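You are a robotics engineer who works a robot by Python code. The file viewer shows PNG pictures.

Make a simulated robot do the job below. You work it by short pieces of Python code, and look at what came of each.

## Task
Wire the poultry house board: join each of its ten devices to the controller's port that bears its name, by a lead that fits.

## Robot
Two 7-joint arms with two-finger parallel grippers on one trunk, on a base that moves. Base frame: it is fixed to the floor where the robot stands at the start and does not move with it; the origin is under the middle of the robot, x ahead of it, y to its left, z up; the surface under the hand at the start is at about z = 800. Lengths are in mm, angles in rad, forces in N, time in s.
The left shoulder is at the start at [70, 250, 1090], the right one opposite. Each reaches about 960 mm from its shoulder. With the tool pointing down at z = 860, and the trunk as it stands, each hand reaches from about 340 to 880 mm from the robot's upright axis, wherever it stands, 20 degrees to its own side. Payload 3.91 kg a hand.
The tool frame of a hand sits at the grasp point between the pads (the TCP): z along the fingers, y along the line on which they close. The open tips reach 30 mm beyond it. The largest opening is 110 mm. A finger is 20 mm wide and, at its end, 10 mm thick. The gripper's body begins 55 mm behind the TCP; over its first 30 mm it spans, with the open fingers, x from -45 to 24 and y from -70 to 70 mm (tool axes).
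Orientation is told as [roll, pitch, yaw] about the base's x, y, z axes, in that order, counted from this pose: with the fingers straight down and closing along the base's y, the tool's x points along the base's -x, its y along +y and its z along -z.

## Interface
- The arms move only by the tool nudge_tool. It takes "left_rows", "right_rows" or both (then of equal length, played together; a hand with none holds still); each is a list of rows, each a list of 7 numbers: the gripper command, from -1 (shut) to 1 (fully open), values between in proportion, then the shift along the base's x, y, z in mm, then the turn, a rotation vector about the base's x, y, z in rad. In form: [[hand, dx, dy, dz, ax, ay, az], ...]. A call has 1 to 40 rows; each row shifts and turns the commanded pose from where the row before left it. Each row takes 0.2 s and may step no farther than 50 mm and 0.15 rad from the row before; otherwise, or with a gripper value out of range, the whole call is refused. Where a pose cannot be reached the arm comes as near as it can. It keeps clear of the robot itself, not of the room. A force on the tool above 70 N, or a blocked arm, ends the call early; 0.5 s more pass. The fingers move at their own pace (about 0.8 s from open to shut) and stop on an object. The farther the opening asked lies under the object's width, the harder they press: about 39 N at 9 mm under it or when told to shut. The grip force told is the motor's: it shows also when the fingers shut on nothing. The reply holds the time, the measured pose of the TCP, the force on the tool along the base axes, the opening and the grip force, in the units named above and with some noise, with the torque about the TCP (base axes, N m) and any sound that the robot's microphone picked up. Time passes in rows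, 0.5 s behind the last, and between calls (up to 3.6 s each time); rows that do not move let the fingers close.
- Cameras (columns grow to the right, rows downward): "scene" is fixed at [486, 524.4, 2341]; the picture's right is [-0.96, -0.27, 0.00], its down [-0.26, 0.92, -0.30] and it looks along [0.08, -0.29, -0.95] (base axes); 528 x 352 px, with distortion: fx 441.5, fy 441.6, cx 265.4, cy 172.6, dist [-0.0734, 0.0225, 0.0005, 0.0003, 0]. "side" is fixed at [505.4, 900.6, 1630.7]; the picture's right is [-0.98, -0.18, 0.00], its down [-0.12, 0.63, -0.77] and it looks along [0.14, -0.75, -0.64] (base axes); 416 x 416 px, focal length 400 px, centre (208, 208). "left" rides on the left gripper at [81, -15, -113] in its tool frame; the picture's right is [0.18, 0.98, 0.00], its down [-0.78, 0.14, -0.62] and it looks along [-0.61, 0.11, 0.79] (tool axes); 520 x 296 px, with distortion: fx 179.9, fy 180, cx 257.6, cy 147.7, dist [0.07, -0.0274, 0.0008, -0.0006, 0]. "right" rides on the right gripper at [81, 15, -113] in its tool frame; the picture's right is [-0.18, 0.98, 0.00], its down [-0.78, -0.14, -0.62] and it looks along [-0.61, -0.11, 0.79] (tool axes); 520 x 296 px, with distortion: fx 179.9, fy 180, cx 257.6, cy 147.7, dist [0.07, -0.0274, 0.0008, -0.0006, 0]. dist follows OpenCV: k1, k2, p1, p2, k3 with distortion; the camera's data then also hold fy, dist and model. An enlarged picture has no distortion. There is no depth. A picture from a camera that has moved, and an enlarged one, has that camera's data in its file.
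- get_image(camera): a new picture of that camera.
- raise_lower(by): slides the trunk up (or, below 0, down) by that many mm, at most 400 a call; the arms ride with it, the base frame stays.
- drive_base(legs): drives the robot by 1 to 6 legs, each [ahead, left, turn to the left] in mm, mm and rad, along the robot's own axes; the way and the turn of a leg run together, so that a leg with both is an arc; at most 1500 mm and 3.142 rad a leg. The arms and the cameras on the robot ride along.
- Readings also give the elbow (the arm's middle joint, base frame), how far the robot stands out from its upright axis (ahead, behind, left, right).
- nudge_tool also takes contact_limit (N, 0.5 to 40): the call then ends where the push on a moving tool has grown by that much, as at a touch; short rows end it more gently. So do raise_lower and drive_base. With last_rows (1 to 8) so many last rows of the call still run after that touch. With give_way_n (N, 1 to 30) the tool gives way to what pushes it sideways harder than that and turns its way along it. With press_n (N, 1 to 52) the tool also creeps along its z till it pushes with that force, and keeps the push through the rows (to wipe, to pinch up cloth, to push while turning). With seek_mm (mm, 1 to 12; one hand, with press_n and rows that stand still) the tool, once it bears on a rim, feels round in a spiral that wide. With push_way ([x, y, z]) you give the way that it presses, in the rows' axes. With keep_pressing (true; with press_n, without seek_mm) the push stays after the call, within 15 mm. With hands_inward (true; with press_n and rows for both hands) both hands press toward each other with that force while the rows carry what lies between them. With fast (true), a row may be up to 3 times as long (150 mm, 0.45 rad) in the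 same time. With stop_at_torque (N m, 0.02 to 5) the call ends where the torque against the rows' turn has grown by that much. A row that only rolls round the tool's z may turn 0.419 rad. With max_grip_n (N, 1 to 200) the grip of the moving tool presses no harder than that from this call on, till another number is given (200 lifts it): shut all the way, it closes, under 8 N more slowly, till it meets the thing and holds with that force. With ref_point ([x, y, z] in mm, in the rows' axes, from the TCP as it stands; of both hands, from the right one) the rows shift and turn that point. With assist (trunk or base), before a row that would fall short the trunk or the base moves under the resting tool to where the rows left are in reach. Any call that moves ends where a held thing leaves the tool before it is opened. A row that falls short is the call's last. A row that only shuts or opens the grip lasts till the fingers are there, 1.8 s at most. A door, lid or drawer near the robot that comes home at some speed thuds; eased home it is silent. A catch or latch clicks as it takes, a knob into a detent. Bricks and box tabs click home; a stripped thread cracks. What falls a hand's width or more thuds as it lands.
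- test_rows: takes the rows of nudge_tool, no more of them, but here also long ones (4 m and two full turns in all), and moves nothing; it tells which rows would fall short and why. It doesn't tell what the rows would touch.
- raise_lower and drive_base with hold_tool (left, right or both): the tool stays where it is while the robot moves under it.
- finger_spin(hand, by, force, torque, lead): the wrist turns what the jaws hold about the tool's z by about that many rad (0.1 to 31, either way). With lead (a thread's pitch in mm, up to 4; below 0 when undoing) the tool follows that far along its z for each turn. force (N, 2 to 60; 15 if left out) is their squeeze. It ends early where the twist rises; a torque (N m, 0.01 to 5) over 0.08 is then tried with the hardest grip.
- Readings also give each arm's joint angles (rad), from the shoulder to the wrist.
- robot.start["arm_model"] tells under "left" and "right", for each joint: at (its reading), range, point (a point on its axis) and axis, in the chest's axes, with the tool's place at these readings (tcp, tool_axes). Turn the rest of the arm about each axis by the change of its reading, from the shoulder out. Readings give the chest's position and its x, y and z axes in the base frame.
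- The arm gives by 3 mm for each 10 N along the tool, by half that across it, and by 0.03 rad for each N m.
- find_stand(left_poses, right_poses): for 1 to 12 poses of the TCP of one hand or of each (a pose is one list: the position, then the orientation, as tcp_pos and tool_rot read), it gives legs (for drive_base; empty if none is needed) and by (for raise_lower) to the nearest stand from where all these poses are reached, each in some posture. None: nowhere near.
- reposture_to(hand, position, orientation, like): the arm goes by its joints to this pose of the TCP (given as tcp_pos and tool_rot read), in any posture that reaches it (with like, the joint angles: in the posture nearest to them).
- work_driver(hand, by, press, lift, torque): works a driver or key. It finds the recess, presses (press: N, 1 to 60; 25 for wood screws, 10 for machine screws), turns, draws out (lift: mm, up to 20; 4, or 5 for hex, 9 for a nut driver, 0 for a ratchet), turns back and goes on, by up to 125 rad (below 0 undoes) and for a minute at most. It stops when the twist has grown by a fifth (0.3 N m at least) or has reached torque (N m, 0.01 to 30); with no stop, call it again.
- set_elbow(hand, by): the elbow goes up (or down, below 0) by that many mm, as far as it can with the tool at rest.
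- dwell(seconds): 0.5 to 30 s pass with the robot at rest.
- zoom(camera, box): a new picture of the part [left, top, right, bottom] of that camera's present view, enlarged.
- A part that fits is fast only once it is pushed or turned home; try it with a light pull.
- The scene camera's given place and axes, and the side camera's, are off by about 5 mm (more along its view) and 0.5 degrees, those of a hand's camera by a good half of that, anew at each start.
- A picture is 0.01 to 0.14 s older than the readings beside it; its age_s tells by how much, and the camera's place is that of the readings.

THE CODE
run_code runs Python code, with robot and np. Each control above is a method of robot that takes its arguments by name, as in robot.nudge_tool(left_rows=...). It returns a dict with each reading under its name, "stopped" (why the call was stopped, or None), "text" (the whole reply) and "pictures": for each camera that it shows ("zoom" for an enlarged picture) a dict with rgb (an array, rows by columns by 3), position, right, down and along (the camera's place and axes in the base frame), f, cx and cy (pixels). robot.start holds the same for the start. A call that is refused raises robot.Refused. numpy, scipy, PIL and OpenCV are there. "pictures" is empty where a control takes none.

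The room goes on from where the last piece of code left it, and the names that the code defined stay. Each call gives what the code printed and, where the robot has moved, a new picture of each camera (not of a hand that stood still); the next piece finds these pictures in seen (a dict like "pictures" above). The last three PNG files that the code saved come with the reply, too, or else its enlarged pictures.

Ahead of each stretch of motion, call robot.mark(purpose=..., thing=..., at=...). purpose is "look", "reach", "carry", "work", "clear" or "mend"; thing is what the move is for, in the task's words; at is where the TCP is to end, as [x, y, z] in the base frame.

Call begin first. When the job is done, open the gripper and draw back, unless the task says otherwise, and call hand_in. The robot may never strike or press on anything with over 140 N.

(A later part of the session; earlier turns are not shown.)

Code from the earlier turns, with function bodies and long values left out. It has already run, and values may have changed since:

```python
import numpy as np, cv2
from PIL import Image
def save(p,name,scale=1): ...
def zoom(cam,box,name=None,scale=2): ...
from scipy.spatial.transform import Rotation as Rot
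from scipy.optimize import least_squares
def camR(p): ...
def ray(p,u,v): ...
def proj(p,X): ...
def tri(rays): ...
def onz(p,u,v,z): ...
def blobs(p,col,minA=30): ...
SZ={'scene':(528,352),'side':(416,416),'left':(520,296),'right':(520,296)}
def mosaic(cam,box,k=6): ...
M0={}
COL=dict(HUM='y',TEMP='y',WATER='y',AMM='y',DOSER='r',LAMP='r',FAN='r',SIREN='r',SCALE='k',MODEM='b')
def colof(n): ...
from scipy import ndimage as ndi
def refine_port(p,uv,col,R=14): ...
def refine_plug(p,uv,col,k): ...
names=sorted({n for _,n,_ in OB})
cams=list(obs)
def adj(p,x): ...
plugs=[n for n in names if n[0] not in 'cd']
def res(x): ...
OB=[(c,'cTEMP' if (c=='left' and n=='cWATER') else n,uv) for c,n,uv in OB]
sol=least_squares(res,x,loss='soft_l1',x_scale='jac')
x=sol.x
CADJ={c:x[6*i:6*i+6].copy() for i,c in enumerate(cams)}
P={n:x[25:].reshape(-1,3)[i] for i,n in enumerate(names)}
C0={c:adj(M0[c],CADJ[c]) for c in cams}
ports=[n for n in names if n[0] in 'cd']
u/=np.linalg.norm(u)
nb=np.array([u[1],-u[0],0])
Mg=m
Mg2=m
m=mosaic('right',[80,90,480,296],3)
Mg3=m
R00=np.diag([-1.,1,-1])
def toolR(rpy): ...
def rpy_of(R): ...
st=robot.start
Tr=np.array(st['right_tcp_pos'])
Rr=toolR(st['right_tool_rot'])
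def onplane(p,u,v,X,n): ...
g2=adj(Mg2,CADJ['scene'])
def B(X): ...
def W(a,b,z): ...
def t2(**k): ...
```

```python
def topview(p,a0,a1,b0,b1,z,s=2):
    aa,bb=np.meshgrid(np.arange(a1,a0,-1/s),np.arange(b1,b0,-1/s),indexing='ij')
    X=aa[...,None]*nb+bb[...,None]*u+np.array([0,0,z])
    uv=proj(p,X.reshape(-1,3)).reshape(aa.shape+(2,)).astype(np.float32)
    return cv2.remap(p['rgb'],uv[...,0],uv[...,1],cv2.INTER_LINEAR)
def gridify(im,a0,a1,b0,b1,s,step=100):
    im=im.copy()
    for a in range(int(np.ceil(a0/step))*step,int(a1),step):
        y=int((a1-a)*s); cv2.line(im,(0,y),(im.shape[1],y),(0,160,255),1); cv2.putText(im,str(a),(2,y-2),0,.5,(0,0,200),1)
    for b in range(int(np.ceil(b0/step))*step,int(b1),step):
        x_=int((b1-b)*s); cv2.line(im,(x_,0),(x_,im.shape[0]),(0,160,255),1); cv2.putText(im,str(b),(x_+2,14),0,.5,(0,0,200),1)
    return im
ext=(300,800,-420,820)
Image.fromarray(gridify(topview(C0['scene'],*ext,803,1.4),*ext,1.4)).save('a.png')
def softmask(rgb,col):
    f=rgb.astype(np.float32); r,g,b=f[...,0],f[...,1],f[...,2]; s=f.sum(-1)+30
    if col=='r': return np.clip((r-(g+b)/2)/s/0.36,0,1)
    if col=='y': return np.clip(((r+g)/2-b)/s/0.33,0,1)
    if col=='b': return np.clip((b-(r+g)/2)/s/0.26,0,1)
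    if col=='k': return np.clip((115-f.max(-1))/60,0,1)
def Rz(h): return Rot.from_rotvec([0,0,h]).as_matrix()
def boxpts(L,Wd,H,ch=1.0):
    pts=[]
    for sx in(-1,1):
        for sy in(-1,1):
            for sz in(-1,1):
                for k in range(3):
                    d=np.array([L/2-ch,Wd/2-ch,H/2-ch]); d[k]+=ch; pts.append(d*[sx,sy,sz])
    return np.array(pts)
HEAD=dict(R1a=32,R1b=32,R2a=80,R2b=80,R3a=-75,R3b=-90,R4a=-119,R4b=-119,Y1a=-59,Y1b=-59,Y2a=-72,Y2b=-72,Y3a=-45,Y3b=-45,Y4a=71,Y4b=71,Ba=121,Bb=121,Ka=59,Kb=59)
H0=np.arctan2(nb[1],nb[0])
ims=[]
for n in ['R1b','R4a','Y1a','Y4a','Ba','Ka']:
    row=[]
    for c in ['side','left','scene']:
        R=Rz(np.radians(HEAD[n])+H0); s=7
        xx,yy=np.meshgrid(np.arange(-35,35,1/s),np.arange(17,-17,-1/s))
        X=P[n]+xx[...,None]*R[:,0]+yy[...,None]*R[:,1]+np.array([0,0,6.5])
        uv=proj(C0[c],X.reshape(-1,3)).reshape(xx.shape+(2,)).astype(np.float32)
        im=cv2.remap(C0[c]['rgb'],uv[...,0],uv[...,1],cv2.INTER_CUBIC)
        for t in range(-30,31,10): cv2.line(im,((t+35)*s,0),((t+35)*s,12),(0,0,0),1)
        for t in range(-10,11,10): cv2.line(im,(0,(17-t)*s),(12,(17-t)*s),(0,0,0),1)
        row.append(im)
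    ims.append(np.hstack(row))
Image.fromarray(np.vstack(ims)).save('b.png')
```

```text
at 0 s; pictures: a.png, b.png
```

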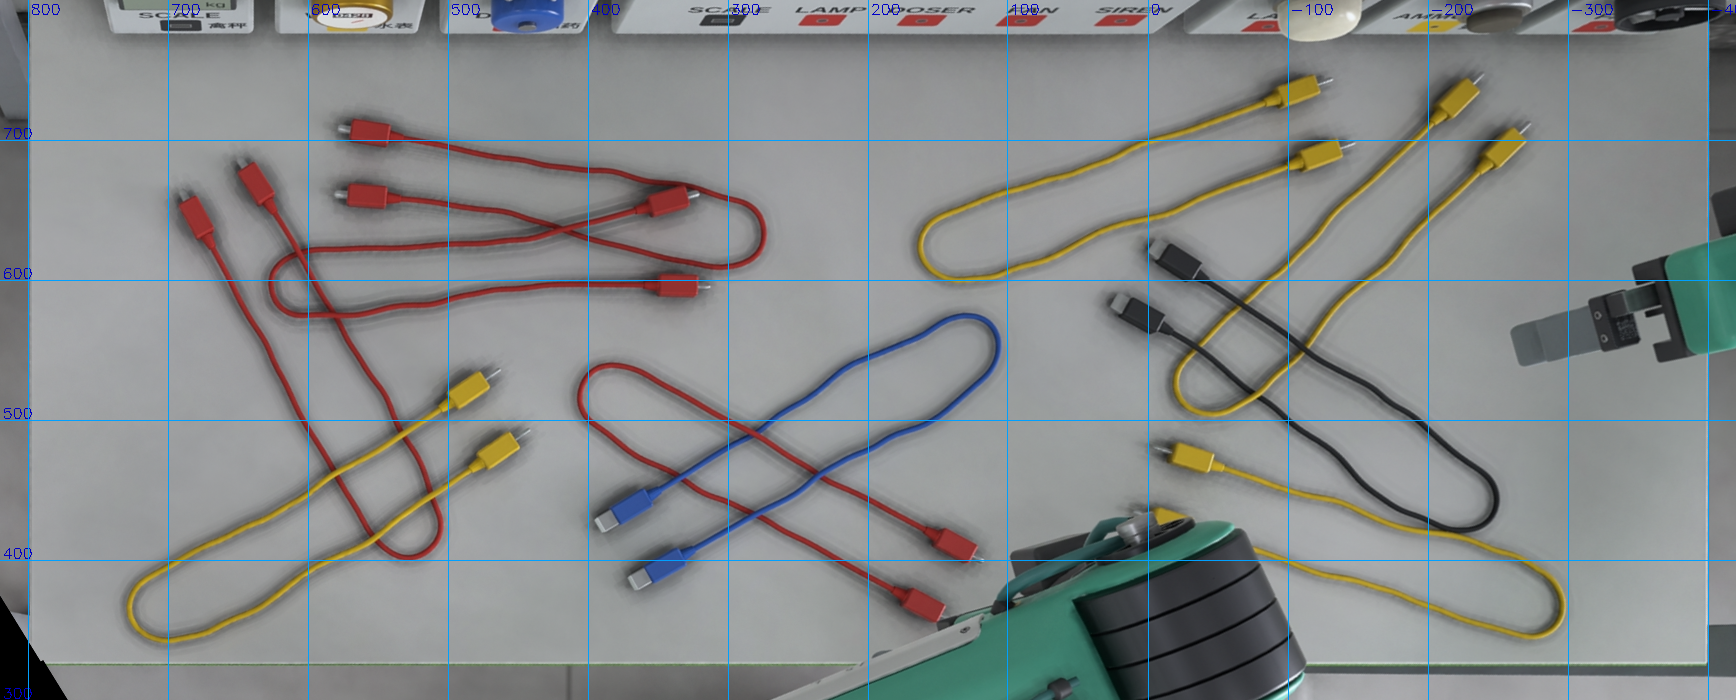

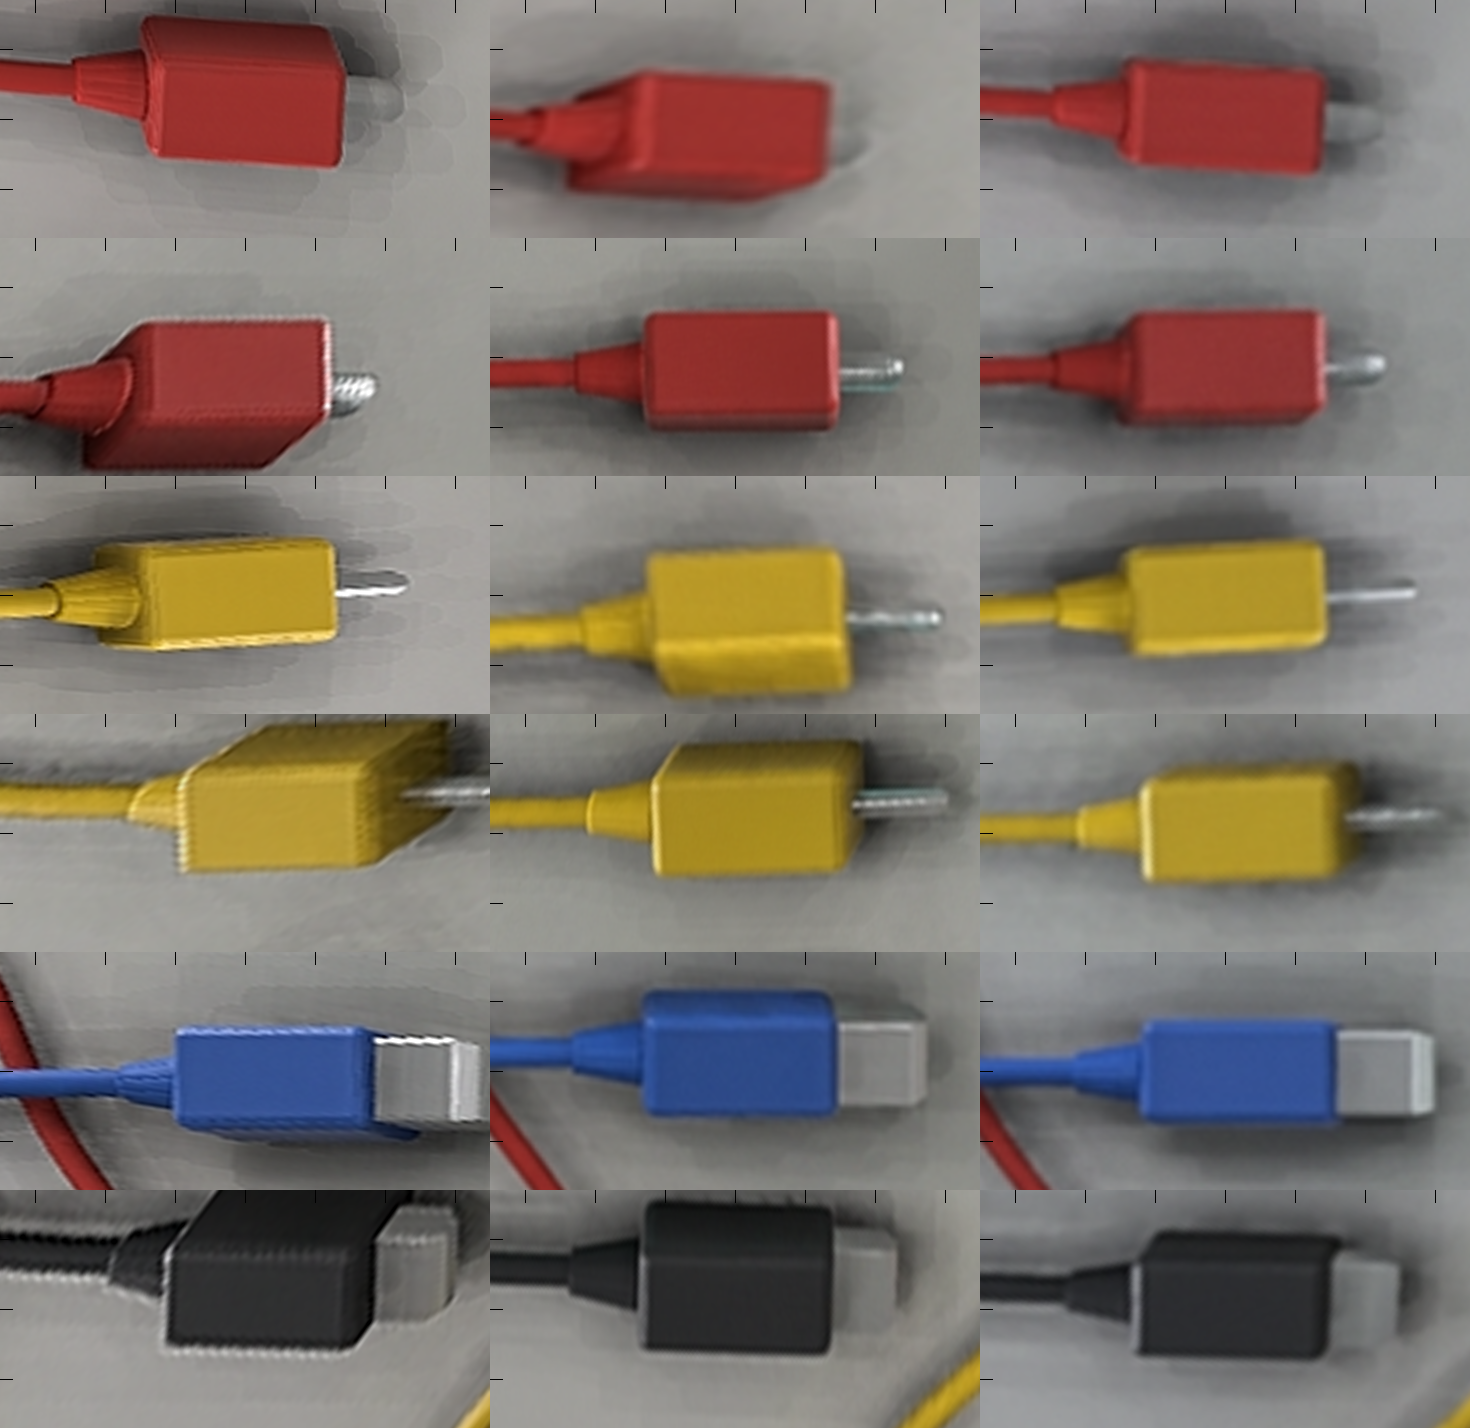

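```python
from scipy.spatial import ConvexHull
TIP=dict(r=(9.5,2.75,2.75),y=(14,1.75,1.75),b=(13,5.9,4),k=(9,7,2.3))
def ring(x,r,n=10): t=np.arange(n)*2*np.pi/n; return np.c_[np.full(n,x),r*np.cos(t),r*np.sin(t)]
def hull2(pts): h=ConvexHull(pts); return pts[h.vertices],h.vertices
def bilin(im,pts): return ndi.map_coordinates(im,[pts[...,1],pts[...,0]],order=1,mode='nearest')
def edge_obs(p,X,R,col,dims,rng_mm=2.5,excl=None):
    """returns list of (model point in plug frame, normal2d, edge pixel)"""
    bp=boxpts(*dims); L=dims[0]
    uv=proj(p,X+bp@R.T); poly,idx=hull2(uv); c=poly.mean(0)
    pxmm=p['f']/((X-p['position'])@camR(p)[:,2])
    x0,y0=np.maximum((poly.min(0)-rng_mm*pxmm-12).astype(int),0); x1,y1=(poly.max(0)+rng_mm*pxmm+12).astype(int)
    sub=p['rgb'][y0:y1,x0:x1]
    if sub.shape[0]<5 or sub.shape[1]<5: return []
    sm=cv2.GaussianBlur(softmask(sub,col),(0,0),0.7)
    tl,tw,th=TIP[col]
    others=[np.vstack([ring(-L/2,4.8),ring(-L/2-10,3.5),ring(-L/2-30,4)]),np.array([[L/2+a,b*(tw+.6),d*(th+.6)] for a in(0,tl) for b in(-1,1) for d in(-1,1)])]
    op=[hull2(proj(p,X+o@R.T))[0].astype(np.float32) for o in others]
    if excl is not None: op+=[hull2(proj(p,o))[0].astype(np.float32) for o in excl]
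    out=[]; ts=np.arange(-rng_mm*pxmm,rng_mm*pxmm,0.5)
    for i in range(len(poly)):
        j=(i+1)%len(poly); e=poly[j]-poly[i]; ln=np.linalg.norm(e)
        if np.linalg.norm(bp[idx[i]]-bp[idx[j]])<4 or ln<3: continue
        nn=np.array([e[1],-e[0]])/ln; nn*=np.sign(nn@((poly[i]+poly[j])/2-c))
        k=max(2,int(ln/pxmm/1.5))
        for s in np.linspace(.12,.88,k):
            q=poly[i]+s*e
            if any(cv2.pointPolygonTest(o,(float(q[0]),float(q[1])),True)>-1 for o in op): continue
            if not(3<q[0]<p['rgb'].shape[1]-3 and 3<q[1]<p['rgb'].shape[0]-3): continue
            v=bilin(sm,q+ts[:,None]*nn-[x0,y0])
            hi,lo=np.percentile(v[:len(v)//2],75),v[len(v)//2:].min()
            if hi-lo<0.35: continue
            th_=(hi+lo)/2; cr=np.nonzero((v[:-1]>=th_)&(v[1:]<th_))[0]
            if len(cr)==0: continue
            m=cr[np.argmin(abs(ts[cr]))]; t=ts[m]+0.5*(v[m]-th_)/(v[m]-v[m+1])
            out.append((idx[i],idx[j],s,nn,q+t*nn,pxmm))
    return out
def edge_res(p,X,R,dims,eo):
    if not eo: return np.zeros(0)
    uv=proj(p,X+boxpts(*dims)@R.T)
    i=np.array([e[0] for e in eo]);j=np.array([e[1] for e in eo]);s=np.array([e[2] for e in eo])[:,None]
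    nn=np.array([e[3] for e in eo]);q=np.array([e[4] for e in eo])
    return ((uv[i]*(1-s)+uv[j]*s-q)*nn).sum(1)
dims=np.array([27.,14.,14.]); PH={n:np.radians(HEAD[n])+H0 for n in plugs}
for n in plugs: P[n][2]=807
pob=[(c,n,uv) for c,n,uv in OB if n[0] in 'cd']
xx=np.r_[np.concatenate([CADJ[c] for c in cams]),807,dims,np.concatenate([P[n] for n in ports]),np.concatenate([[*P[n][:2],PH[n]] for n in plugs])]
def unpack(x):
    C={c:adj(M0[c],x[6*i:6*i+6]) for i,c in enumerate(cams)}
    Q={n:x[28+3*i:31+3*i] for i,n in enumerate(ports)}; Hd={}
    for i,n in enumerate(plugs): v=x[88+3*i:91+3*i]; Q[n]=np.array([v[0],v[1],x[24]]); Hd[n]=v[2]
    return C,Q,Hd,x[25:28]
for it,rg in enumerate([3.5,2.5,1.5]):
    C,Q,Hd,dims=unpack(xx)
    EO=[(c,n,edge_obs(C[c],Q[n],Rz(Hd[n]),colof(n),dims,rg)) for c,n,_ in OB if n[0] not in 'cd' and not (c=='scene' and n=='Y4b')]
    def res2(x):
        C,Q,Hd,d=unpack(x); r=[]
        for c,n,uv in pob: r.append((proj(C[c],Q[n])-uv)/0.4)
        for c,n,eo in EO: r.append(edge_res(C[c],Q[n],Rz(Hd[n]),d,eo)/1.5)
        for i,c in enumerate(cams):
            s=1 if c in('side','scene') else .55
            r+=[x[6*i:6*i+3]/(4*s),x[6*i+3:6*i+6]/(0.006*s)]
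        # level board
        for grp in (['dFAN','dAMM','dLAMP','dDOSER','dWATER','dSCALE'],['dMODEM','dSIREN','dTEMP','dHUM'],['cSCALE','cLAMP','cDOSER','cFAN','cSIREN'],['cHUM','cWATER','cTEMP','cAMM','cMODEM']):
            z=np.array([Q[g][2] for g in grp]); r.append((z-z.mean())/0.1)
        return np.concatenate(r)
    sol=least_squares(res2,xx,loss='soft_l1',x_scale='jac',max_nfev=12); xx=sol.x
    print(it,np.sqrt(np.mean(sol.fun**2)),xx[24:28])
C0,P,PH,dims=unpack(xx)
CADJ={c:xx[6*i:6*i+6].copy() for i,c in enumerate(cams)}
for c in cams: print(c,CADJ[c][:3],np.degrees(CADJ[c][3:]))
u=P['dSCALE']-P['dFAN'];u[2]=0; u/=np.linalg.norm(u); nb=np.array([u[1],-u[0],0]); H0=np.arctan2(nb[1],nb[0]); print(np.degrees(H0))
for n in names: print(n,B(P[n]),np.degrees(PH[n]-H0).round(1) if n in PH else '')
```

```text
0 0.45658538693748335 [806.47  27.32  14.16  12.7 ]
1 0.33868603394161173 [806.2   27.38  14.26  12.43]
2 0.212451604261798 [806.35  27.42  14.38  12.28]
side [-0.07 -1.24  0.63] [ 0.01 -0.25  0.18]
scene [-2.24 -0.49  3.12] [-0.01 -0.08  0.04]
right [-1.49  0.98  1.25] [-0.4   0.16 -0.13]
left [ 3.39 -0.4  -5.12] [-0.16  0.05  0.08]
-15.891063828596986
Ba [436.12 368.54 806.35] 120.7
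Bb [394.28 344.69 806.35] 119.4
Ka [610.22 -21.27 806.35] 57.4
Kb [572.31   4.75 806.35] 61.0
R1a [665.58 635.59 806.35] 33.2
R1b [641.52 678.2  806.35] 28.5
R2a [702.02 554.85 806.35] 81.1
R2b [657.03 556.94 806.35] 85.7
R3a [653.43 342.7  806.35] -74.5
R3b [593.63 335.85 806.35] -91.4
R4a [408.6  137.94 806.35] -118.2
R4b [366.18 160.72 806.35] -117.7
Y1a [519.02 484.74 806.35] -56.2
Y1b [476.06 463.37 806.35] -55.8
Y2a [ 732.17 -104.83  806.35] -70.0
Y2b [ 686.87 -121.03  806.35] -69.7
Y3a [ 726.79 -219.14  806.35] -45.3
Y3b [ 691.61 -252.13  806.35] -45.8
Y4a [471.16 -30.02 806.35] 72.9
Y4b [425.19 -15.71 806.35] 72.9
cAMM [764.83 145.83 935.35] 
cDOSER [764.7  179.82 865.09] 
cFAN [764.66 111.71 865.1 ] 
cHUM [764.44 350.67 935.37] 
cLAMP [764.72 248.01 865.08] 
cMODEM [764.68  77.64 935.34] 
cSCALE [765.16 316.15 865.09] 
cSIREN [764.79  43.49 865.1 ] 
cTEMP [764.81 214.05 935.33] 
cWATER [764.69 282.14 935.32] 
dAMM [ 764.89 -178.95  852.18] 
dDOSER [764.7  457.41 852.15] 
dFAN [ 764.91 -294.28  852.17] 
dHUM [ 764.38  637.85 1012.41] 
dLAMP [764.8  -63.64 852.16] 
dMODEM [ 764.83 -244.19 1012.45] 
dSCALE [764.91 687.93 852.17] 
dSIREN [ 764.81 -123.78 1012.48] 
dTEMP [ 764.54  517.79 1012.44] 
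dWATER [764.51 572.72 852.18]
at 0 s; pictures: none, as the robot has not moved
```

```python
AM=robot.start['arm_model']
def fk(hand,q,chest=None,full=False):
    m=AM[hand]; R=np.eye(3); t=np.zeros(3); pts=[];axs=[]
    for i in range(7):
        a=np.array(m['axis'][i]);a/=np.linalg.norm(a); p=np.array(m['point'][i])
        pts.append(R@p+t); axs.append(R@a)
        Ri=Rot.from_rotvec(a*(q[i]-m['at'][i])).as_matrix()
        t=t+R@(p-Ri@p); R=R@Ri
    T=R@np.array(m['tcp'])+t; Rt=R@np.array(m['tool_axes']).T
    pts=np.array(pts);axs=np.array(axs)
    if chest is not None:
        cp,cR=chest; T=cR@T+cp; Rt=cR@Rt; pts=pts@cR.T+cp; axs=axs@cR.T
    return (T,Rt,pts,axs) if full else (T,Rt)
ch0=(np.array(st['chest position']),np.array(st['chest axes']).T)
for h in('left','right'):
    T,R,pts,axs=fk(h,st[h+'_joint angles'],ch0,True); print(T,rpy_of(R)); print(pts)
TH=np.radians(40)
def toolRh(head,th=None,roll=0):
    th=TH if th is None else th
    return Rz(head)@Rot.from_rotvec([roll,0,0]).as_matrix()@Rot.from_rotvec([0,-th,0]).as_matrix()@R00
print(toolRh(0))
def grasp_pose(X,head,th=None,low=-5.5,clear=1.0,ztab=800.2):
    th=TH if th is None else th
    R=toolRh(head,th); f=np.array([np.cos(head),np.sin(head),0])
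    tip=np.array([X[0],X[1],ztab+clear+10*np.sin(th)])+f*(low+10*np.cos(th))
    return tip-30*R[:,2],R
T,R=grasp_pose(P['R1a'],PH['R1a']); print(T,rpy_of(R))
d=T+[0,0,60]-st['left_tcp_pos']; rv=Rot.from_matrix(R@toolR(st['left_tool_rot']).T).as_rotvec()
r=robot.test_rows(left_rows=[[0,*d,*rv]]); print(r)
```

```text
[ 389.14  155.62 1281.68] [-0. -0. -0.]
[[  68.5   174.7  1091.2 ]
 [  68.5   250.3  1091.21]
 [ 142.64  323.26 1151.05]
 [ 321.55  478.17 1301.93]
 [ 352.22  380.5  1364.65]
 [ 388.7   155.75 1471.68]
 [ 388.81  155.71 1416.68]]
[ 459.48 -186.24 1305.  ] [-0. -0. -0.]
[[  68.5  -174.1  1091.26]
 [  68.5  -249.7  1091.26]
 [ 136.   -322.26 1158.89]
 [ 301.65 -475.58 1325.74]
 [ 359.91 -390.84 1387.8 ]
 [ 459.37 -186.16 1495.  ]
 [ 459.39 -186.18 1440.  ]]
[[-0.77  0.    0.64]
 [ 0.    1.    0.  ]
 [-0.64  0.   -0.77]]
[797.83 423.96 830.61] [ 0.  -0.7  0.3]
{'stopped': None, 'text': 'every row is in reach', 'every row is in reach': '', 'pictures': {}}
at 0 s; pictures: scene, side
```

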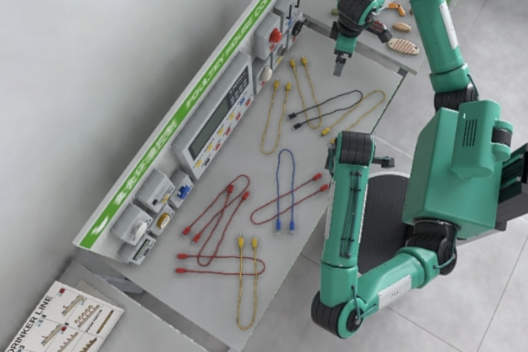

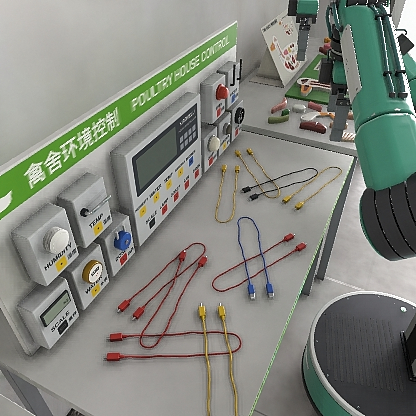

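```python
LIM={h:np.array(AM[h]['range']) for h in AM}
def _rod(a,t):
    K=np.array([[0,-a[2],a[1]],[a[2],0,-a[0]],[-a[1],a[0],0]]); return np.eye(3)+np.sin(t)*K+(1-np.cos(t))*K@K
_AX={h:[np.array(a)/np.linalg.norm(a) for a in AM[h]['axis']] for h in AM}; _PT={h:np.array(AM[h]['point']) for h in AM}
def fk(hand,q,chest=None,full=False):
    m=AM[hand]; R=np.eye(3); t=np.zeros(3); pts=np.zeros((7,3));axs=np.zeros((7,3))
    for i in range(7):
        a=_AX[hand][i]; p=_PT[hand][i]; pts[i]=R@p+t; axs[i]=R@a
        Ri=_rod(a,q[i]-m['at'][i]); t=t+R@(p-Ri@p); R=R@Ri
    T=R@np.array(m['tcp'])+t; Rt=R@np.array(m['tool_axes']).T
    if chest is not None:
        cp,cR=chest; T=cR@T+cp; Rt=cR@Rt; pts=pts@cR.T+cp; axs=axs@cR.T
    return (T,Rt,pts,axs) if full else (T,Rt)
def ik(hand,q,T,R,chest,it=30,ez=None,push=0.0):
    q=np.array(q,float); lo,hi=LIM[hand].T
    for _ in range(it):
        t,r,pts,axs=fk(hand,q,chest,True)
        e=np.r_[(T-t)/300,Rot.from_matrix(R@r.T).as_rotvec()]
        J=np.vstack([np.cross(axs,t-pts).T/300,axs.T])
        if ez is not None:
            Je=np.cross(axs,pts[3]-pts)[:,2]/300; Je[3:]=0
            J=np.vstack([J,Je*.2]); e=np.r_[e,(ez-pts[3,2])/300*.2]
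        w=np.ones(7)
        for k in range(2):
            Jw=J*w; dq=w*(Jw.T@np.linalg.solve(Jw@Jw.T+1e-4*np.eye(len(e)),e))
            w=np.where(((q<=lo+1e-6)&(dq<0))|((q>=hi-1e-6)&(dq>0)),0,w)
        dq*=min(1,.4/max(abs(dq).max(),1e-9)); q=np.clip(q+dq,lo,hi)
        if abs(dq).max()<1e-4: break
    t,r,pts,axs=fk(hand,q,chest,True)
    return q,np.linalg.norm(T-t)+300*np.linalg.norm(Rot.from_matrix(R@r.T).as_rotvec()),pts
def port_pose(n,back=0):
    X=P[n]-nb*(dims[0]/2+back); T,R=grasp_pose(X,H0); T[2]+=P[n][2]-806.35; return T,R
def chest_at(a,b,head,z): 
    return (W(a,b,z),Rz(head))
def track(hand,q,T1,R1,chest,n=12,ez=None):
    T0,R0=fk(hand,q,chest); rv=Rot.from_matrix(R1@R0.T).as_rotvec()
    for s in np.linspace(0,1,n+1)[1:]:
        q,e,pts=ik(hand,q,T0+(T1-T0)*s,Rot.from_rotvec(rv*s).as_matrix()@R0,chest,8 if s<1 else 30,ez if s==1 else None)
    return q,e,pts
def survey(chest):
    for n in plugs+ports:
        T,R=grasp_pose(P[n],PH[n]) if n in plugs else port_pose(n)
        s=n.ljust(8)
        for h in('left','right'):
            q,e,pts=track(h,st[h+'_joint angles'],T,R,chest)
            mg=np.minimum(q-LIM[h][:,0],LIM[h][:,1]-q)
            s+=f' | {h[0]} e={e:5.0f} mg={mg.min():.2f}(J{mg.argmin()+1}) q4-7={np.round(q[3:],1)} el={np.round(B(pts[3]))}'.ljust(78)
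        print(s)
survey(chest_at(60,197,H0,1150))
```

```text
Ba       | l e=  136 mg=0.00(J3) q4-7=[ 1.8  2.3 -1.3  3. ] el=[ 499.  457. 1296.]     | r e=    0 mg=0.00(J3) q4-7=[ 1.8 -2.3 -0.4 -2.4] el=[ 475.   75. 1302.]    
Bb       | l e=  145 mg=0.00(J2) q4-7=[ 2.1  2.7 -0.9  3. ] el=[ 390.  281. 1402.]     | r e=    0 mg=0.01(J3) q4-7=[ 1.9 -2.  -0.3 -2.7] el=[ 472.   69. 1313.]    
Ka       | l e=  186 mg=0.00(J2) q4-7=[ 0.8  0.6 -2.   2.4] el=[452. 272. 996.]        | r e=    3 mg=0.00(J3) q4-7=[ 2.  -1.8  0.1 -3. ] el=[ 373. -360. 1225.]    
Kb       | l e=   61 mg=0.00(J2) q4-7=[ 1.   0.6 -2.   2.4] el=[442. 272. 977.]        | r e=    0 mg=0.01(J7) q4-7=[ 2.1 -1.9  0.3 -3. ] el=[ 353. -381. 1188.]    
R1a      | l e=    0 mg=0.58(J4) q4-7=[ 1.9  0.6 -1.2  1.7] el=[ 309.  802. 1119.]     | r e=  329 mg=0.00(J2) q4-7=[ 0.7 -2.7  1.2 -2.1] el=[453. 121. 997.]       
R1b      | l e=    0 mg=0.54(J4) q4-7=[ 2.   0.6 -1.1  1.6] el=[ 255.  825. 1123.]     | r e=  445 mg=0.00(J2) q4-7=[ 0.8 -2.2  1.2 -1.7] el=[ 479.  120. 1072.]    
R2a      | l e=    0 mg=0.38(J6) q4-7=[ 1.5  1.1 -1.6  2.4] el=[ 461.  667. 1139.]     | r e=  425 mg=0.00(J7) q4-7=[ 1.  -1.3  0.2 -3. ] el=[ 511.   26. 1228.]    
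R2b      | l e=    0 mg=0.33(J6) q4-7=[ 1.7  1.1 -1.7  2.6] el=[ 450.  683. 1145.]     | r e=  389 mg=0.00(J7) q4-7=[ 1.1 -1.2  0.1 -3. ] el=[ 498.   52. 1257.]    
R3a      | l e=    0 mg=0.75(J4) q4-7=[ 1.8  1.6 -0.8 -0.6] el=[ 371.  746. 1045.]     | r e=   92 mg=0.00(J2) q4-7=[ 0.7 -2.   1.9 -0.6] el=[ 475.  121. 1057.]    
R3b      | l e=    0 mg=0.69(J4) q4-7=[ 1.8  1.8 -0.9 -0.9] el=[ 359.  752. 1036.]     | r e=   66 mg=0.00(J2) q4-7=[ 0.8 -2.2  2.  -0.3] el=[ 460.  122. 1014.]    
R4a      | l e=    0 mg=0.45(J4) q4-7=[ 2.1  1.5 -1.  -0.7] el=[447. 630. 994.]        | r e=    0 mg=0.21(J3) q4-7=[ 1.8 -1.   1.3  0.5] el=[ 506.   18. 1255.]    
R4b      | l e=    0 mg=0.32(J4) q4-7=[ 2.2  1.4 -0.9 -0.6] el=[433. 654. 997.]        | r e=    0 mg=0.15(J2) q4-7=[ 1.9 -0.9  1.2  0.5] el=[ 493.   60. 1265.]    
Y1a      | l e=    0 mg=0.33(J4) q4-7=[ 2.2  1.4 -0.5 -0.3] el=[ 197.  840. 1119.]     | r e=  128 mg=0.00(J2) q4-7=[ 1.2 -2.2  2.  -0.5] el=[ 460.  121. 1015.]    
Y1b      | l e=    0 mg=0.20(J4) q4-7=[ 2.3  1.2 -0.5 -0.1] el=[ 183.  843. 1122.]     | r e=  113 mg=0.00(J2) q4-7=[ 1.3 -2.3  2.  -0.5] el=[ 457.  122. 1008.]    
Y2a      | l e=    0 mg=0.18(J2) q4-7=[ 0.8  1.5 -0.7 -0.2] el=[ 495.  338. 1039.]     | r e=    0 mg=0.38(J3) q4-7=[ 1.5 -2.   1.5 -0.8] el=[ 489. -221. 1172.]    
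Y2b      | l e=    0 mg=0.20(J2) q4-7=[ 1.   1.4 -0.7  0. ] el=[ 500.  346. 1047.]     | r e=    0 mg=0.36(J3) q4-7=[ 1.7 -2.   1.5 -0.7] el=[ 472. -253. 1177.]    
Y3a      | l e=  269 mg=0.00(J2) q4-7=[ 0.5  0.7 -0.9  0.6] el=[ 463.  273. 1020.]     | r e=    0 mg=0.46(J3) q4-7=[ 1.7 -2.4  1.2 -1.2] el=[ 397. -348. 1154.]    
Y3b      | l e=  322 mg=0.00(J2) q4-7=[ 0.6  0.7 -1.   0.7] el=[ 462.  272. 1019.]     | r e=    0 mg=0.44(J3) q4-7=[ 1.8 -2.4  1.2 -1.2] el=[ 360. -378. 1154.]    
Y4a      | l e=   89 mg=0.00(J2) q4-7=[ 1.3  1.2 -2.   3. ] el=[ 470.  273. 1040.]     | r e=   45 mg=0.00(J3) q4-7=[ 2.3 -2.2  0.3 -3. ] el=[ 296. -414. 1185.]    
Y4b      | l e=   87 mg=0.00(J2) q4-7=[ 1.3  1.2 -2.   3. ] el=[ 469.  273. 1038.]     | r e=   26 mg=0.00(J3) q4-7=[ 2.4 -2.2  0.3 -3. ] el=[ 270. -426. 1173.]    
cAMM     | l e=    0 mg=0.57(J2) q4-7=[ 1.6  1.  -1.3  1.6] el=[ 522.  494. 1194.]     | r e=    0 mg=0.61(J3) q4-7=[ 1.7 -2.2  1.1 -1.6] el=[ 497. -186. 1223.]    
cDOSER   | l e=    0 mg=0.63(J2) q4-7=[ 1.6  0.8 -1.2  1.6] el=[ 520.  520. 1148.]     | r e=    0 mg=0.55(J3) q4-7=[ 1.7 -2.3  1.1 -1.5] el=[ 515. -145. 1185.]    
cFAN     | l e=    0 mg=0.46(J2) q4-7=[ 1.5  0.9 -1.2  1.7] el=[ 527.  452. 1155.]     | r e=    0 mg=0.54(J5) q4-7=[ 1.7 -2.3  1.1 -1.5] el=[ 494. -210. 1177.]    
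cHUM     | l e=    0 mg=0.67(J4) q4-7=[ 1.8  0.9 -1.2  1.4] el=[ 452.  680. 1161.]     | r e=    0 mg=0.27(J2) q4-7=[ 1.3 -2.   1.1 -1.5] el=[ 512.   17. 1233.]    
cLAMP    | l e=    0 mg=0.71(J3) q4-7=[ 1.7  0.8 -1.2  1.6] el=[ 502.  586. 1140.]     | r e=    0 mg=0.51(J2) q4-7=[ 1.5 -2.2  1.1 -1.4] el=[ 524.  -77. 1191.]    
cMODEM   | l e=    0 mg=0.39(J2) q4-7=[ 1.4  1.  -1.2  1.6] el=[ 523.  425. 1199.]     | r e=    0 mg=0.62(J3) q4-7=[ 1.8 -2.2  1.1 -1.6] el=[ 471. -248. 1211.]    
cSCALE   | l e=    0 mg=0.73(J4) q4-7=[ 1.8  0.8 -1.2  1.5] el=[ 473.  646. 1131.]     | r e=    0 mg=0.33(J2) q4-7=[ 1.4 -2.1  1.1 -1.4] el=[ 522.   -8. 1191.]    
cSIREN   | l e=    0 mg=0.28(J2) q4-7=[ 1.3  1.  -1.2  1.6] el=[ 521.  382. 1156.]     | r e=    0 mg=0.51(J5) q4-7=[ 1.8 -2.4  1.  -1.6] el=[ 463. -269. 1168.]    
cTEMP    | l e=    0 mg=0.74(J2) q4-7=[ 1.7  0.9 -1.3  1.5] el=[ 509.  561. 1184.]     | r e=    0 mg=0.59(J3) q4-7=[ 1.6 -2.1  1.1 -1.5] el=[ 513. -120. 1232.]    
cWATER   | l e=    0 mg=0.73(J4) q4-7=[ 1.8  0.9 -1.2  1.5] el=[ 485.  624. 1173.]     | r e=    0 mg=0.44(J2) q4-7=[ 1.5 -2.   1.1 -1.5] el=[ 518.  -52. 1236.]    
dAMM     | l e=  422 mg=0.00(J2) q4-7=[ 0.5  0.9 -1.4  1.6] el=[ 481.  273. 1086.]     | r e=    0 mg=0.58(J5) q4-7=[ 1.8 -2.3  0.8 -2.1] el=[ 336. -394. 1145.]    
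dDOSER   | l e=    0 mg=0.68(J4) q4-7=[ 1.8  0.7 -1.   1.3] el=[ 394.  743. 1113.]     | r e=    0 mg=0.00(J2) q4-7=[ 0.9 -2.2  1.2 -1.6] el=[ 485.  121. 1111.]    
dFAN     | l e=  670 mg=0.00(J2) q4-7=[ 0.4  1.  -1.5  1.8] el=[ 483.  273. 1100.]     | r e=    0 mg=0.58(J7) q4-7=[ 1.6 -2.1  0.6 -2.4] el=[ 286. -420. 1145.]    
dHUM     | l e=    0 mg=0.75(J4) q4-7=[ 1.8  1.2 -1.   0.6] el=[ 286.  814. 1158.]     | r e=  524 mg=0.00(J2) q4-7=[ 0.5 -1.8  1.4 -1.4] el=[ 482.  121. 1209.]    
dLAMP    | l e=    0 mg=0.00(J2) q4-7=[ 0.9  0.9 -1.2  1.5] el=[ 485.  273. 1110.]     | r e=    0 mg=0.48(J5) q4-7=[ 1.8 -2.4  0.9 -1.8] el=[ 404. -342. 1150.]    
dMODEM   | l e=  531 mg=0.00(J2) q4-7=[ 0.5  1.1 -1.5  1.7] el=[ 484.  272. 1196.]     | r e=    0 mg=0.54(J7) q4-7=[ 1.8 -1.9  1.  -2.5] el=[ 285. -419. 1185.]    
dSCALE   | l e=    0 mg=0.88(J4) q4-7=[ 1.6  1.1 -0.7  0.7] el=[ 279.  816. 1121.]     | r e=  400 mg=0.00(J2) q4-7=[ 0.8 -2.4  1.5 -1.4] el=[ 476.  122. 1064.]    
dSIREN   | l e=  196 mg=0.00(J2) q4-7=[ 0.7  1.  -1.5  1.4] el=[ 486.  272. 1174.]     | r e=    0 mg=0.65(J4) q4-7=[ 1.9 -2.   1.1 -2.1] el=[ 347. -382. 1204.]    
dTEMP    | l e=    0 mg=0.65(J4) q4-7=[ 1.9  1.1 -1.2  0.9] el=[ 349.  779. 1168.]     | r e=  197 mg=0.00(J2) q4-7=[ 0.7 -2.2  1.5 -1.7] el=[ 486.  122. 1171.]    
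dWATER   | l e=    0 mg=0.74(J4) q4-7=[ 1.8  0.8 -0.9  1. ] el=[ 327.  792. 1115.]     | r e=  410 mg=0.00(J2) q4-7=[ 0.5 -2.3  1.4 -1.6] el=[ 478.  122. 1072.]
at 0 s; pictures: none, as the robot has not moved
```

```python
def best_cfg(hand,T,R,chest,seeds):
    out=[]
    for ez in (1000,1100,1200,1300):
        for sd in seeds:
            q,e,pts=ik(hand,sd,T,R,chest,25,ez)
            q,e,pts=ik(hand,q,T,R,chest,10)
            if e<1:
                mg=np.minimum(q-LIM[hand][:,0],LIM[hand][:,1]-q).min(); out.append((mg,q,pts[3]))
    return out
qL=track('left',st['left_joint angles'],*port_pose('cSCALE'),chest_at(60,197,H0,1150))[0]
qRa=track('right',st['right_joint angles'],*port_pose('cSIREN'),chest_at(60,197,H0,1150))[0]
qRb=qRa.copy(); qRb[4]+=np.pi; qRb[5]*=-1; qRb[6]+=np.pi
print(qL,qRa,qRb)
def survey2(chest,lst):
    for n in lst:
        T,R=grasp_pose(P[n],PH[n]) if n in plugs else port_pose(n)
        s=n.ljust(7)
        for h,sd in(('left',qL),('right',qRa),('right',qRb)):
            q0=track(h,sd,T,R,chest,6)[0]
            o=best_cfg(h,T,R,chest,[q0])
            if o: b=max(o,key=lambda t:t[0]); s+=f'| {len(o)} {b[0]:.2f} {np.round(b[1][3:],1)} z{b[2][2]:.0f}'.ljust(42)
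            else: s+='| -'.ljust(42)
        print(s)
lst=['Ba','Bb','Ka','Kb','R1b','R2a','R2b','R3a','R3b','R4a','R4b','Y1b','Y2a','Y2b','Y3a','Y3b','Y4a','Y4b','cHUM','cSIREN','dSCALE','dHUM','dFAN','dMODEM','dLAMP']
print('here'); survey2(ch0,lst)
print('centre'); survey2(chest_at(10,170,H0,1130),lst)
```

```text
[ 1.52  0.57 -1.82  1.78  0.75 -1.16  1.48] [ 1.64  0.62 -1.98  1.81 -2.35  1.05 -1.62] [ 1.64  0.62 -1.98  1.81  0.79 -1.05  1.53]
here
Ba     | 2 0.00 [ 1.8  1.9 -1.4  3. ] z1256      | 4 0.02 [ 1.4 -2.6 -0.5 -1.8] z1241      | 4 0.47 [ 1.4  1.7 -0.9 -0.6] z1000      
Bb     | -                                       | 1 0.00 [ 1.6 -2.2 -0.4 -2.1] z1272      | 4 0.52 [ 1.6  1.6 -0.9 -0.4] z1000      
Ka     | 4 0.03 [ 1.1  0.7 -1.9  2.1] z1000      | 4 0.43 [ 2.1 -2.1  0.6 -2.5] z1100      | 4 0.43 [ 2.1  1.  -0.9  0.4] z1000      
Kb     | 4 0.06 [ 1.3  1.3 -1.7  2.4] z1100      | 4 0.36 [ 2.2 -2.2  0.6 -2.4] z1100      | 4 0.36 [ 2.2  1.  -0.9  0.5] z1000      
R1b    | 4 1.06 [ 1.3  0.9 -1.   0.7] z1000      | -                                       | -                                       
R2a    | 4 0.47 [ 0.9  1.2 -1.3  1.9] z1100      | -                                       | -                                       
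R2b    | 4 0.55 [ 1.1  1.1 -1.5  2. ] z1100      | -                                       | -                                       
R3a    | 4 0.81 [ 1.2  2.  -1.2 -1.2] z1000      | -                                       | -                                       
R3b    | 4 0.65 [ 1.3  2.  -1.4 -1.4] z1000      | -                                       | -                                       
R4a    | 4 0.65 [ 1.9  2.  -1.2 -1.2] z1000      | 4 0.22 [ 1.5 -0.7  1.5  0.4] z1200      | -                                       
R4b    | 4 0.51 [ 2.   1.9 -1.2 -1.2] z1000      | 4 0.25 [ 1.5 -1.   1.8  0.7] z1100      | -                                       
Y1b    | 4 0.76 [ 1.7  1.9 -1.  -0.9] z1000      | -                                       | -                                       
Y2a    | 4 0.15 [ 0.7  1.7 -0.9 -0.7] z1000      | 4 0.26 [ 1.4 -1.9  1.8 -0.7] z1100      | 4 0.25 [ 1.4  1.2 -1.8  2.4] z1100      
Y2b    | 4 0.23 [ 1.   1.6 -0.9 -0.5] z1000      | 4 0.21 [ 1.6 -1.9  1.8 -0.6] z1100      | 4 0.20 [ 1.6  1.2 -1.8  2.5] z1100      
Y3a    | -                                       | 4 0.46 [ 1.8 -2.2  1.5 -1.1] z1100      | 4 0.46 [ 1.8  0.9 -1.5  2.1] z1100      
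Y3b    | -                                       | 4 0.44 [ 1.9 -2.3  1.6 -1. ] z1100      | 4 0.44 [ 1.9  0.9 -1.6  2.1] z1100      
Y4a    | 4 0.00 [ 1.4  1.3 -2.   2.8] z1057      | 4 0.13 [ 2.4 -2.2  0.6 -2.6] z1100      | 4 0.13 [ 2.4  1.  -0.8  0.3] z1000      
Y4b    | 4 0.02 [ 1.6  1.5 -1.9  2.9] z1100      | 4 0.02 [ 2.5 -2.3  0.9 -2.7] z1000      | 4 0.02 [ 2.5  0.9 -0.9  0.5] z1000      
cHUM   | 4 0.93 [ 1.4  1.2 -1.   0.7] z1100      | 4 0.10 [ 0.6 -2.2  1.3 -1.9] z1100      | 4 0.10 [ 0.6  0.9 -1.3  1.3] z1100      
cSIREN | 4 0.36 [ 1.2  0.7 -1.3  1. ] z1000      | 4 0.60 [ 1.7 -2.3  1.3 -1.6] z1100      | 4 0.69 [ 1.7  0.9 -1.3  1.5] z1100      
dSCALE | 4 0.51 [ 0.5  1.1 -1.  -0.5] z1000      | -                                       | -                                       
dHUM   | 4 0.75 [ 0.8  1.4 -1.1 -0.2] z1100      | -                                       | -                                       
dFAN   | -                                       | 4 0.63 [ 1.9 -2.2  1.  -2. ] z1100      | 4 0.64 [ 1.9  0.8 -1.2  0.9] z1000      
dMODEM | -                                       | 4 0.63 [ 1.9 -2.1  1.4 -2.2] z1100      | 4 0.63 [ 1.9  1.1 -1.4  1. ] z1100      
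dLAMP  | 4 0.11 [ 1.   0.6 -1.3  1. ] z1000      | 4 0.56 [ 1.8 -2.3  1.2 -1.7] z1100      | 4 0.70 [ 1.8  0.8 -1.2  1.5] z1100      
centre
Ba     | -                                       | 4 0.00 [ 1.6 -2.9 -0.5 -1.9] z1256      | 4 0.54 [ 1.6 -1.4  1.   2.4] z1000      
Bb     | -                                       | 4 0.01 [ 1.8 -2.9 -0.3 -1.9] z1265      | 4 0.56 [ 1.8 -1.2  0.6  2.4] z1100      
Ka     | -                                       | -                                       | 4 0.64 [ 1.9  1.4 -0.8 -0.2] z1000      
Kb     | -                                       | -                                       | 4 0.53 [ 2.   1.3 -0.8 -0.2] z1000      
R1b    | 4 0.70 [ 1.8  0.6 -1.2  1.2] z1000      | -                                       | -                                       
R2a    | 4 0.36 [ 1.4  1.  -1.7  2.2] z1100      | -                                       | -                                       
R2b    | 4 0.28 [ 1.5  1.  -1.7  2.4] z1100      | -                                       | -                                       
R3a    | 4 0.91 [ 1.6  1.7 -1.  -0.7] z1000      | -                                       | -                                       
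R3b    | 4 0.84 [ 1.7  1.8 -1.1 -1. ] z1000      | -                                       | -                                       
R4a    | 4 0.53 [ 2.   1.7 -1.  -0.8] z1000      | 4 0.33 [ 1.7 -1.1  1.5  0.4] z1200      | -                                       
R4b    | 4 0.39 [ 2.1  1.6 -1.  -0.7] z1000      | 4 0.26 [ 1.7 -1.   1.5  0.5] z1200      | -                                       
Y1b    | 4 0.33 [ 2.2  1.4 -0.9 -0.4] z1000      | -                                       | -                                       
Y2a    | 4 0.14 [ 0.7  1.3 -0.9 -0.5] z1000      | 4 0.39 [ 1.3 -2.1  1.6 -1. ] z1100      | 4 0.39 [ 1.3  1.  -1.6  2.2] z1100      
Y2b    | 4 0.21 [ 0.9  1.3 -0.8 -0.2] z1000      | 4 0.34 [ 1.5 -2.2  1.7 -0.9] z1100      | 4 0.34 [ 1.5  1.  -1.7  2.3] z1100      
Y3a    | -                                       | 4 0.50 [ 1.6 -2.4  1.3 -1.3] z1100      | 4 0.69 [ 1.6  0.8 -1.3  1.8] z1100      
Y3b    | -                                       | 4 0.47 [ 1.7 -2.4  1.3 -1.3] z1100      | 4 0.68 [ 1.7  0.7 -1.3  1.8] z1100      
Y4a    | -                                       | -                                       | 4 0.34 [ 2.2  1.5 -0.9 -0.5] z1000      
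Y4b    | -                                       | -                                       | 4 0.21 [ 2.3  1.3 -0.9 -0.4] z1000      
cHUM   | 4 0.77 [ 1.7  0.9 -1.2  1.1] z1100      | 4 0.22 [ 1.  -2.3  1.4 -1.9] z1100      | 4 0.22 [ 1.   0.8 -1.4  1.3] z1100      
cSIREN | 4 0.35 [ 1.2  0.9 -1.2  1.4] z1100      | 4 0.53 [ 1.6 -2.3  1.1 -1.8] z1100      | 4 0.86 [ 1.6  0.8 -1.1  1.3] z1100      
dSCALE | 4 1.03 [ 1.4  1.  -1.   0.3] z1000      | -                                       | -                                       
dHUM   | 4 0.84 [ 1.5  1.2 -1.2  0.4] z1100      | -                                       | -                                       
dFAN   | -                                       | 4 0.50 [ 1.5 -2.   0.8 -2.5] z1100      | 4 1.00 [ 1.5  0.9 -1.   0.4] z1000      
dMODEM | -                                       | 4 0.55 [ 1.6 -1.8  0.9 -2.5] z1200      | 4 0.81 [ 1.6  1.1 -1.2  0.6] z1100      
dLAMP  | 4 0.03 [ 0.8  1.  -1.1  1.4] z1100      | 4 0.55 [ 1.7 -2.3  1.  -2. ] z1100      | 4 0.84 [ 1.7  0.8 -1.   1.2] z1100
at 0 s; pictures: none, as the robot has not moved
```

```python
for i in range(3):
    r=robot.get_image(camera='left'); print(r['text'][:200],r['pictures']['left']['position'],r['pictures']['left']['along'])
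ST=dict(robot.start)
LOG=[]
def upd(r,show=True):
    global ST
    ST.update({k:v for k,v in r.items() if k!='pictures'}); LOG.append({k:v for k,v in r.items() if k!='pictures'})
    return r
def pose(h): return np.array(ST[h+'_tcp_pos'],float),toolR(ST[h+'_tool_rot'])
def chest(): return np.array(ST['chest position'],float),np.array(ST['chest axes']).T
tgt=W(10,170,0); th=H0
V=np.array([[np.sin(th),-(1-np.cos(th))],[1-np.cos(th),np.sin(th)]])/th
leg=np.linalg.solve(V,tgt[:2]); print(leg)
Tl=Rz(th)@np.array(st['left_tcp_pos'])+tgt
robot.mark(purpose='reach',thing='red lead for the doser',at=Tl.tolist())
r=upd(robot.drive_base(legs=[[float(leg[0]),float(leg[1]),float(th)]])); print(r['text'])
```

```text
taken [ 313.7  140.3 1391.9] [ 0.6   0.11 -0.79]
taken [ 313.7  140.3 1391.9] [ 0.6   0.11 -0.79]
taken [ 313.7  140.3 1391.9] [ 0.6   0.11 -0.79]
[ 33.51 167.52]
time_s: 2.1
left_tcp_pos: [478.6, 200.2, 1279.4]
left_tool_rot: [0.0, 0.002, -0.279]
left_force: [-0.7, 0.0, -1.7]
left_wrist_torque: [-0.02, 0.04, -0.02]
left_grip_width: 110.1
left_gripper_force: 0.0
left_joint angles: [2.25, 0.654, -1.321, 1.815, 2.323, -2.009, 1.408]
left_elbow: [497.9, 534.1, 1301.7]
right_tcp_pos: [452.9, -146.8, 1302.2]
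right_tool_rot: [0.0, 0.001, -0.28]
right_force: [0.2, -0.7, -0.2]
right_wrist_torque: [0.02, -0.01, 0.04]
right_grip_width: 110.0
right_gripper_force: 0.1
right_joint angles: [2.358, 0.649, -1.55, 1.6, -0.88, 2.011, -2.023]
right_elbow: [218.6, -378.8, 1324.5]
trunk travel left (down, up): [-525.0, 415.0]
robot x, y, heading: [56.2, 159.6, -0.275]
stands out: [519.0, 290.0, 555.0, 549.0]
chest position: [60.5, 158.9, 1089.9]
chest axes: [[0.9615, -0.2748, -0.0032], [0.2748, 0.9615, 0.0003], [0.003, -0.0012, 1.0]]
at 2 s; pictures: scene, right, left, side
```

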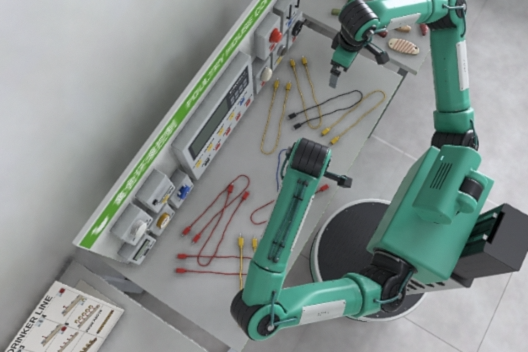

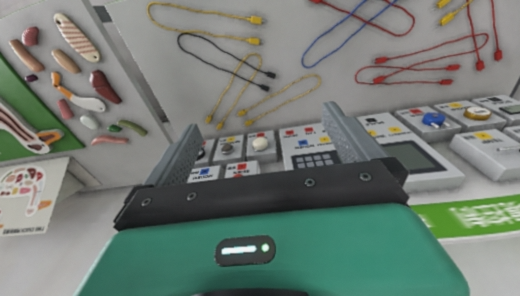

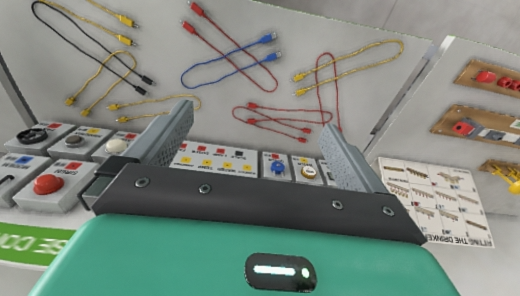

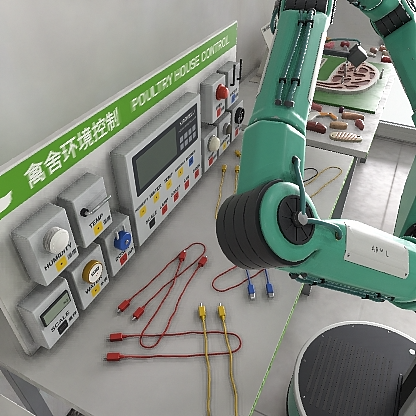

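```python
def front(p,X,hw=22,hh=18,s=8,off=0):
    bb,zz=np.meshgrid(hw-(np.arange(int(2*hw*s))+.5)/s,hh-(np.arange(int(2*hh*s))+.5)/s)
    Xs=X-nb*off+bb[...,None]*u+zz[...,None]*np.array([0,0,1.])
    uv=proj(p,Xs.reshape(-1,3)).reshape(bb.shape+(2,)).astype(np.float32)
    return cv2.remap(p['rgb'],uv[...,0],uv[...,1],cv2.INTER_CUBIC)
ims=[front(C0['side'],P[n]) for n in ['dHUM','dDOSER','dSCALE','cSCALE','cMODEM','dMODEM','cWATER','cLAMP']]
for im in ims:
    for t in range(-20,21,5): cv2.line(im,((t+22)*8,0),((t+22)*8,10),(0,0,255),1); cv2.line(im,(0,(18-t)*8),(10,(18-t)*8),(0,0,255),1)
Image.fromarray(np.vstack([np.hstack(ims[:4]),np.hstack(ims[4:])])).save('a.png')
def tile(cam,X,k=6,base=None):
    base=base or robot.get_image(camera=cam)['pictures'][cam]
    c=proj(base,X); c=c if c.ndim==1 else (c.min(0)+c.max(0))/2
    Wd,H=SZ[cam]; tw,th=Wd/k,H/k
    x0=min(max(c[0]-tw/2,0),Wd-tw); y0=min(max(c[1]-th/2,0),H-th)
    q=dict(robot.zoom(camera=cam,box=[x0,y0,x0+tw,y0+th])['pictures']['zoom']); q['cx']-=.5; q['cy']-=.5; q['cam']=cam
    return q
M1={'left':mosaic('left',[10,20,420,185]),'right':mosaic('right',[140,0,520,185])}
save(M1['left'],'b.png',.7); save(M1['right'],'c.png',.7)
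```

```text
at 2 s; pictures: a.png, b.png, c.png
```

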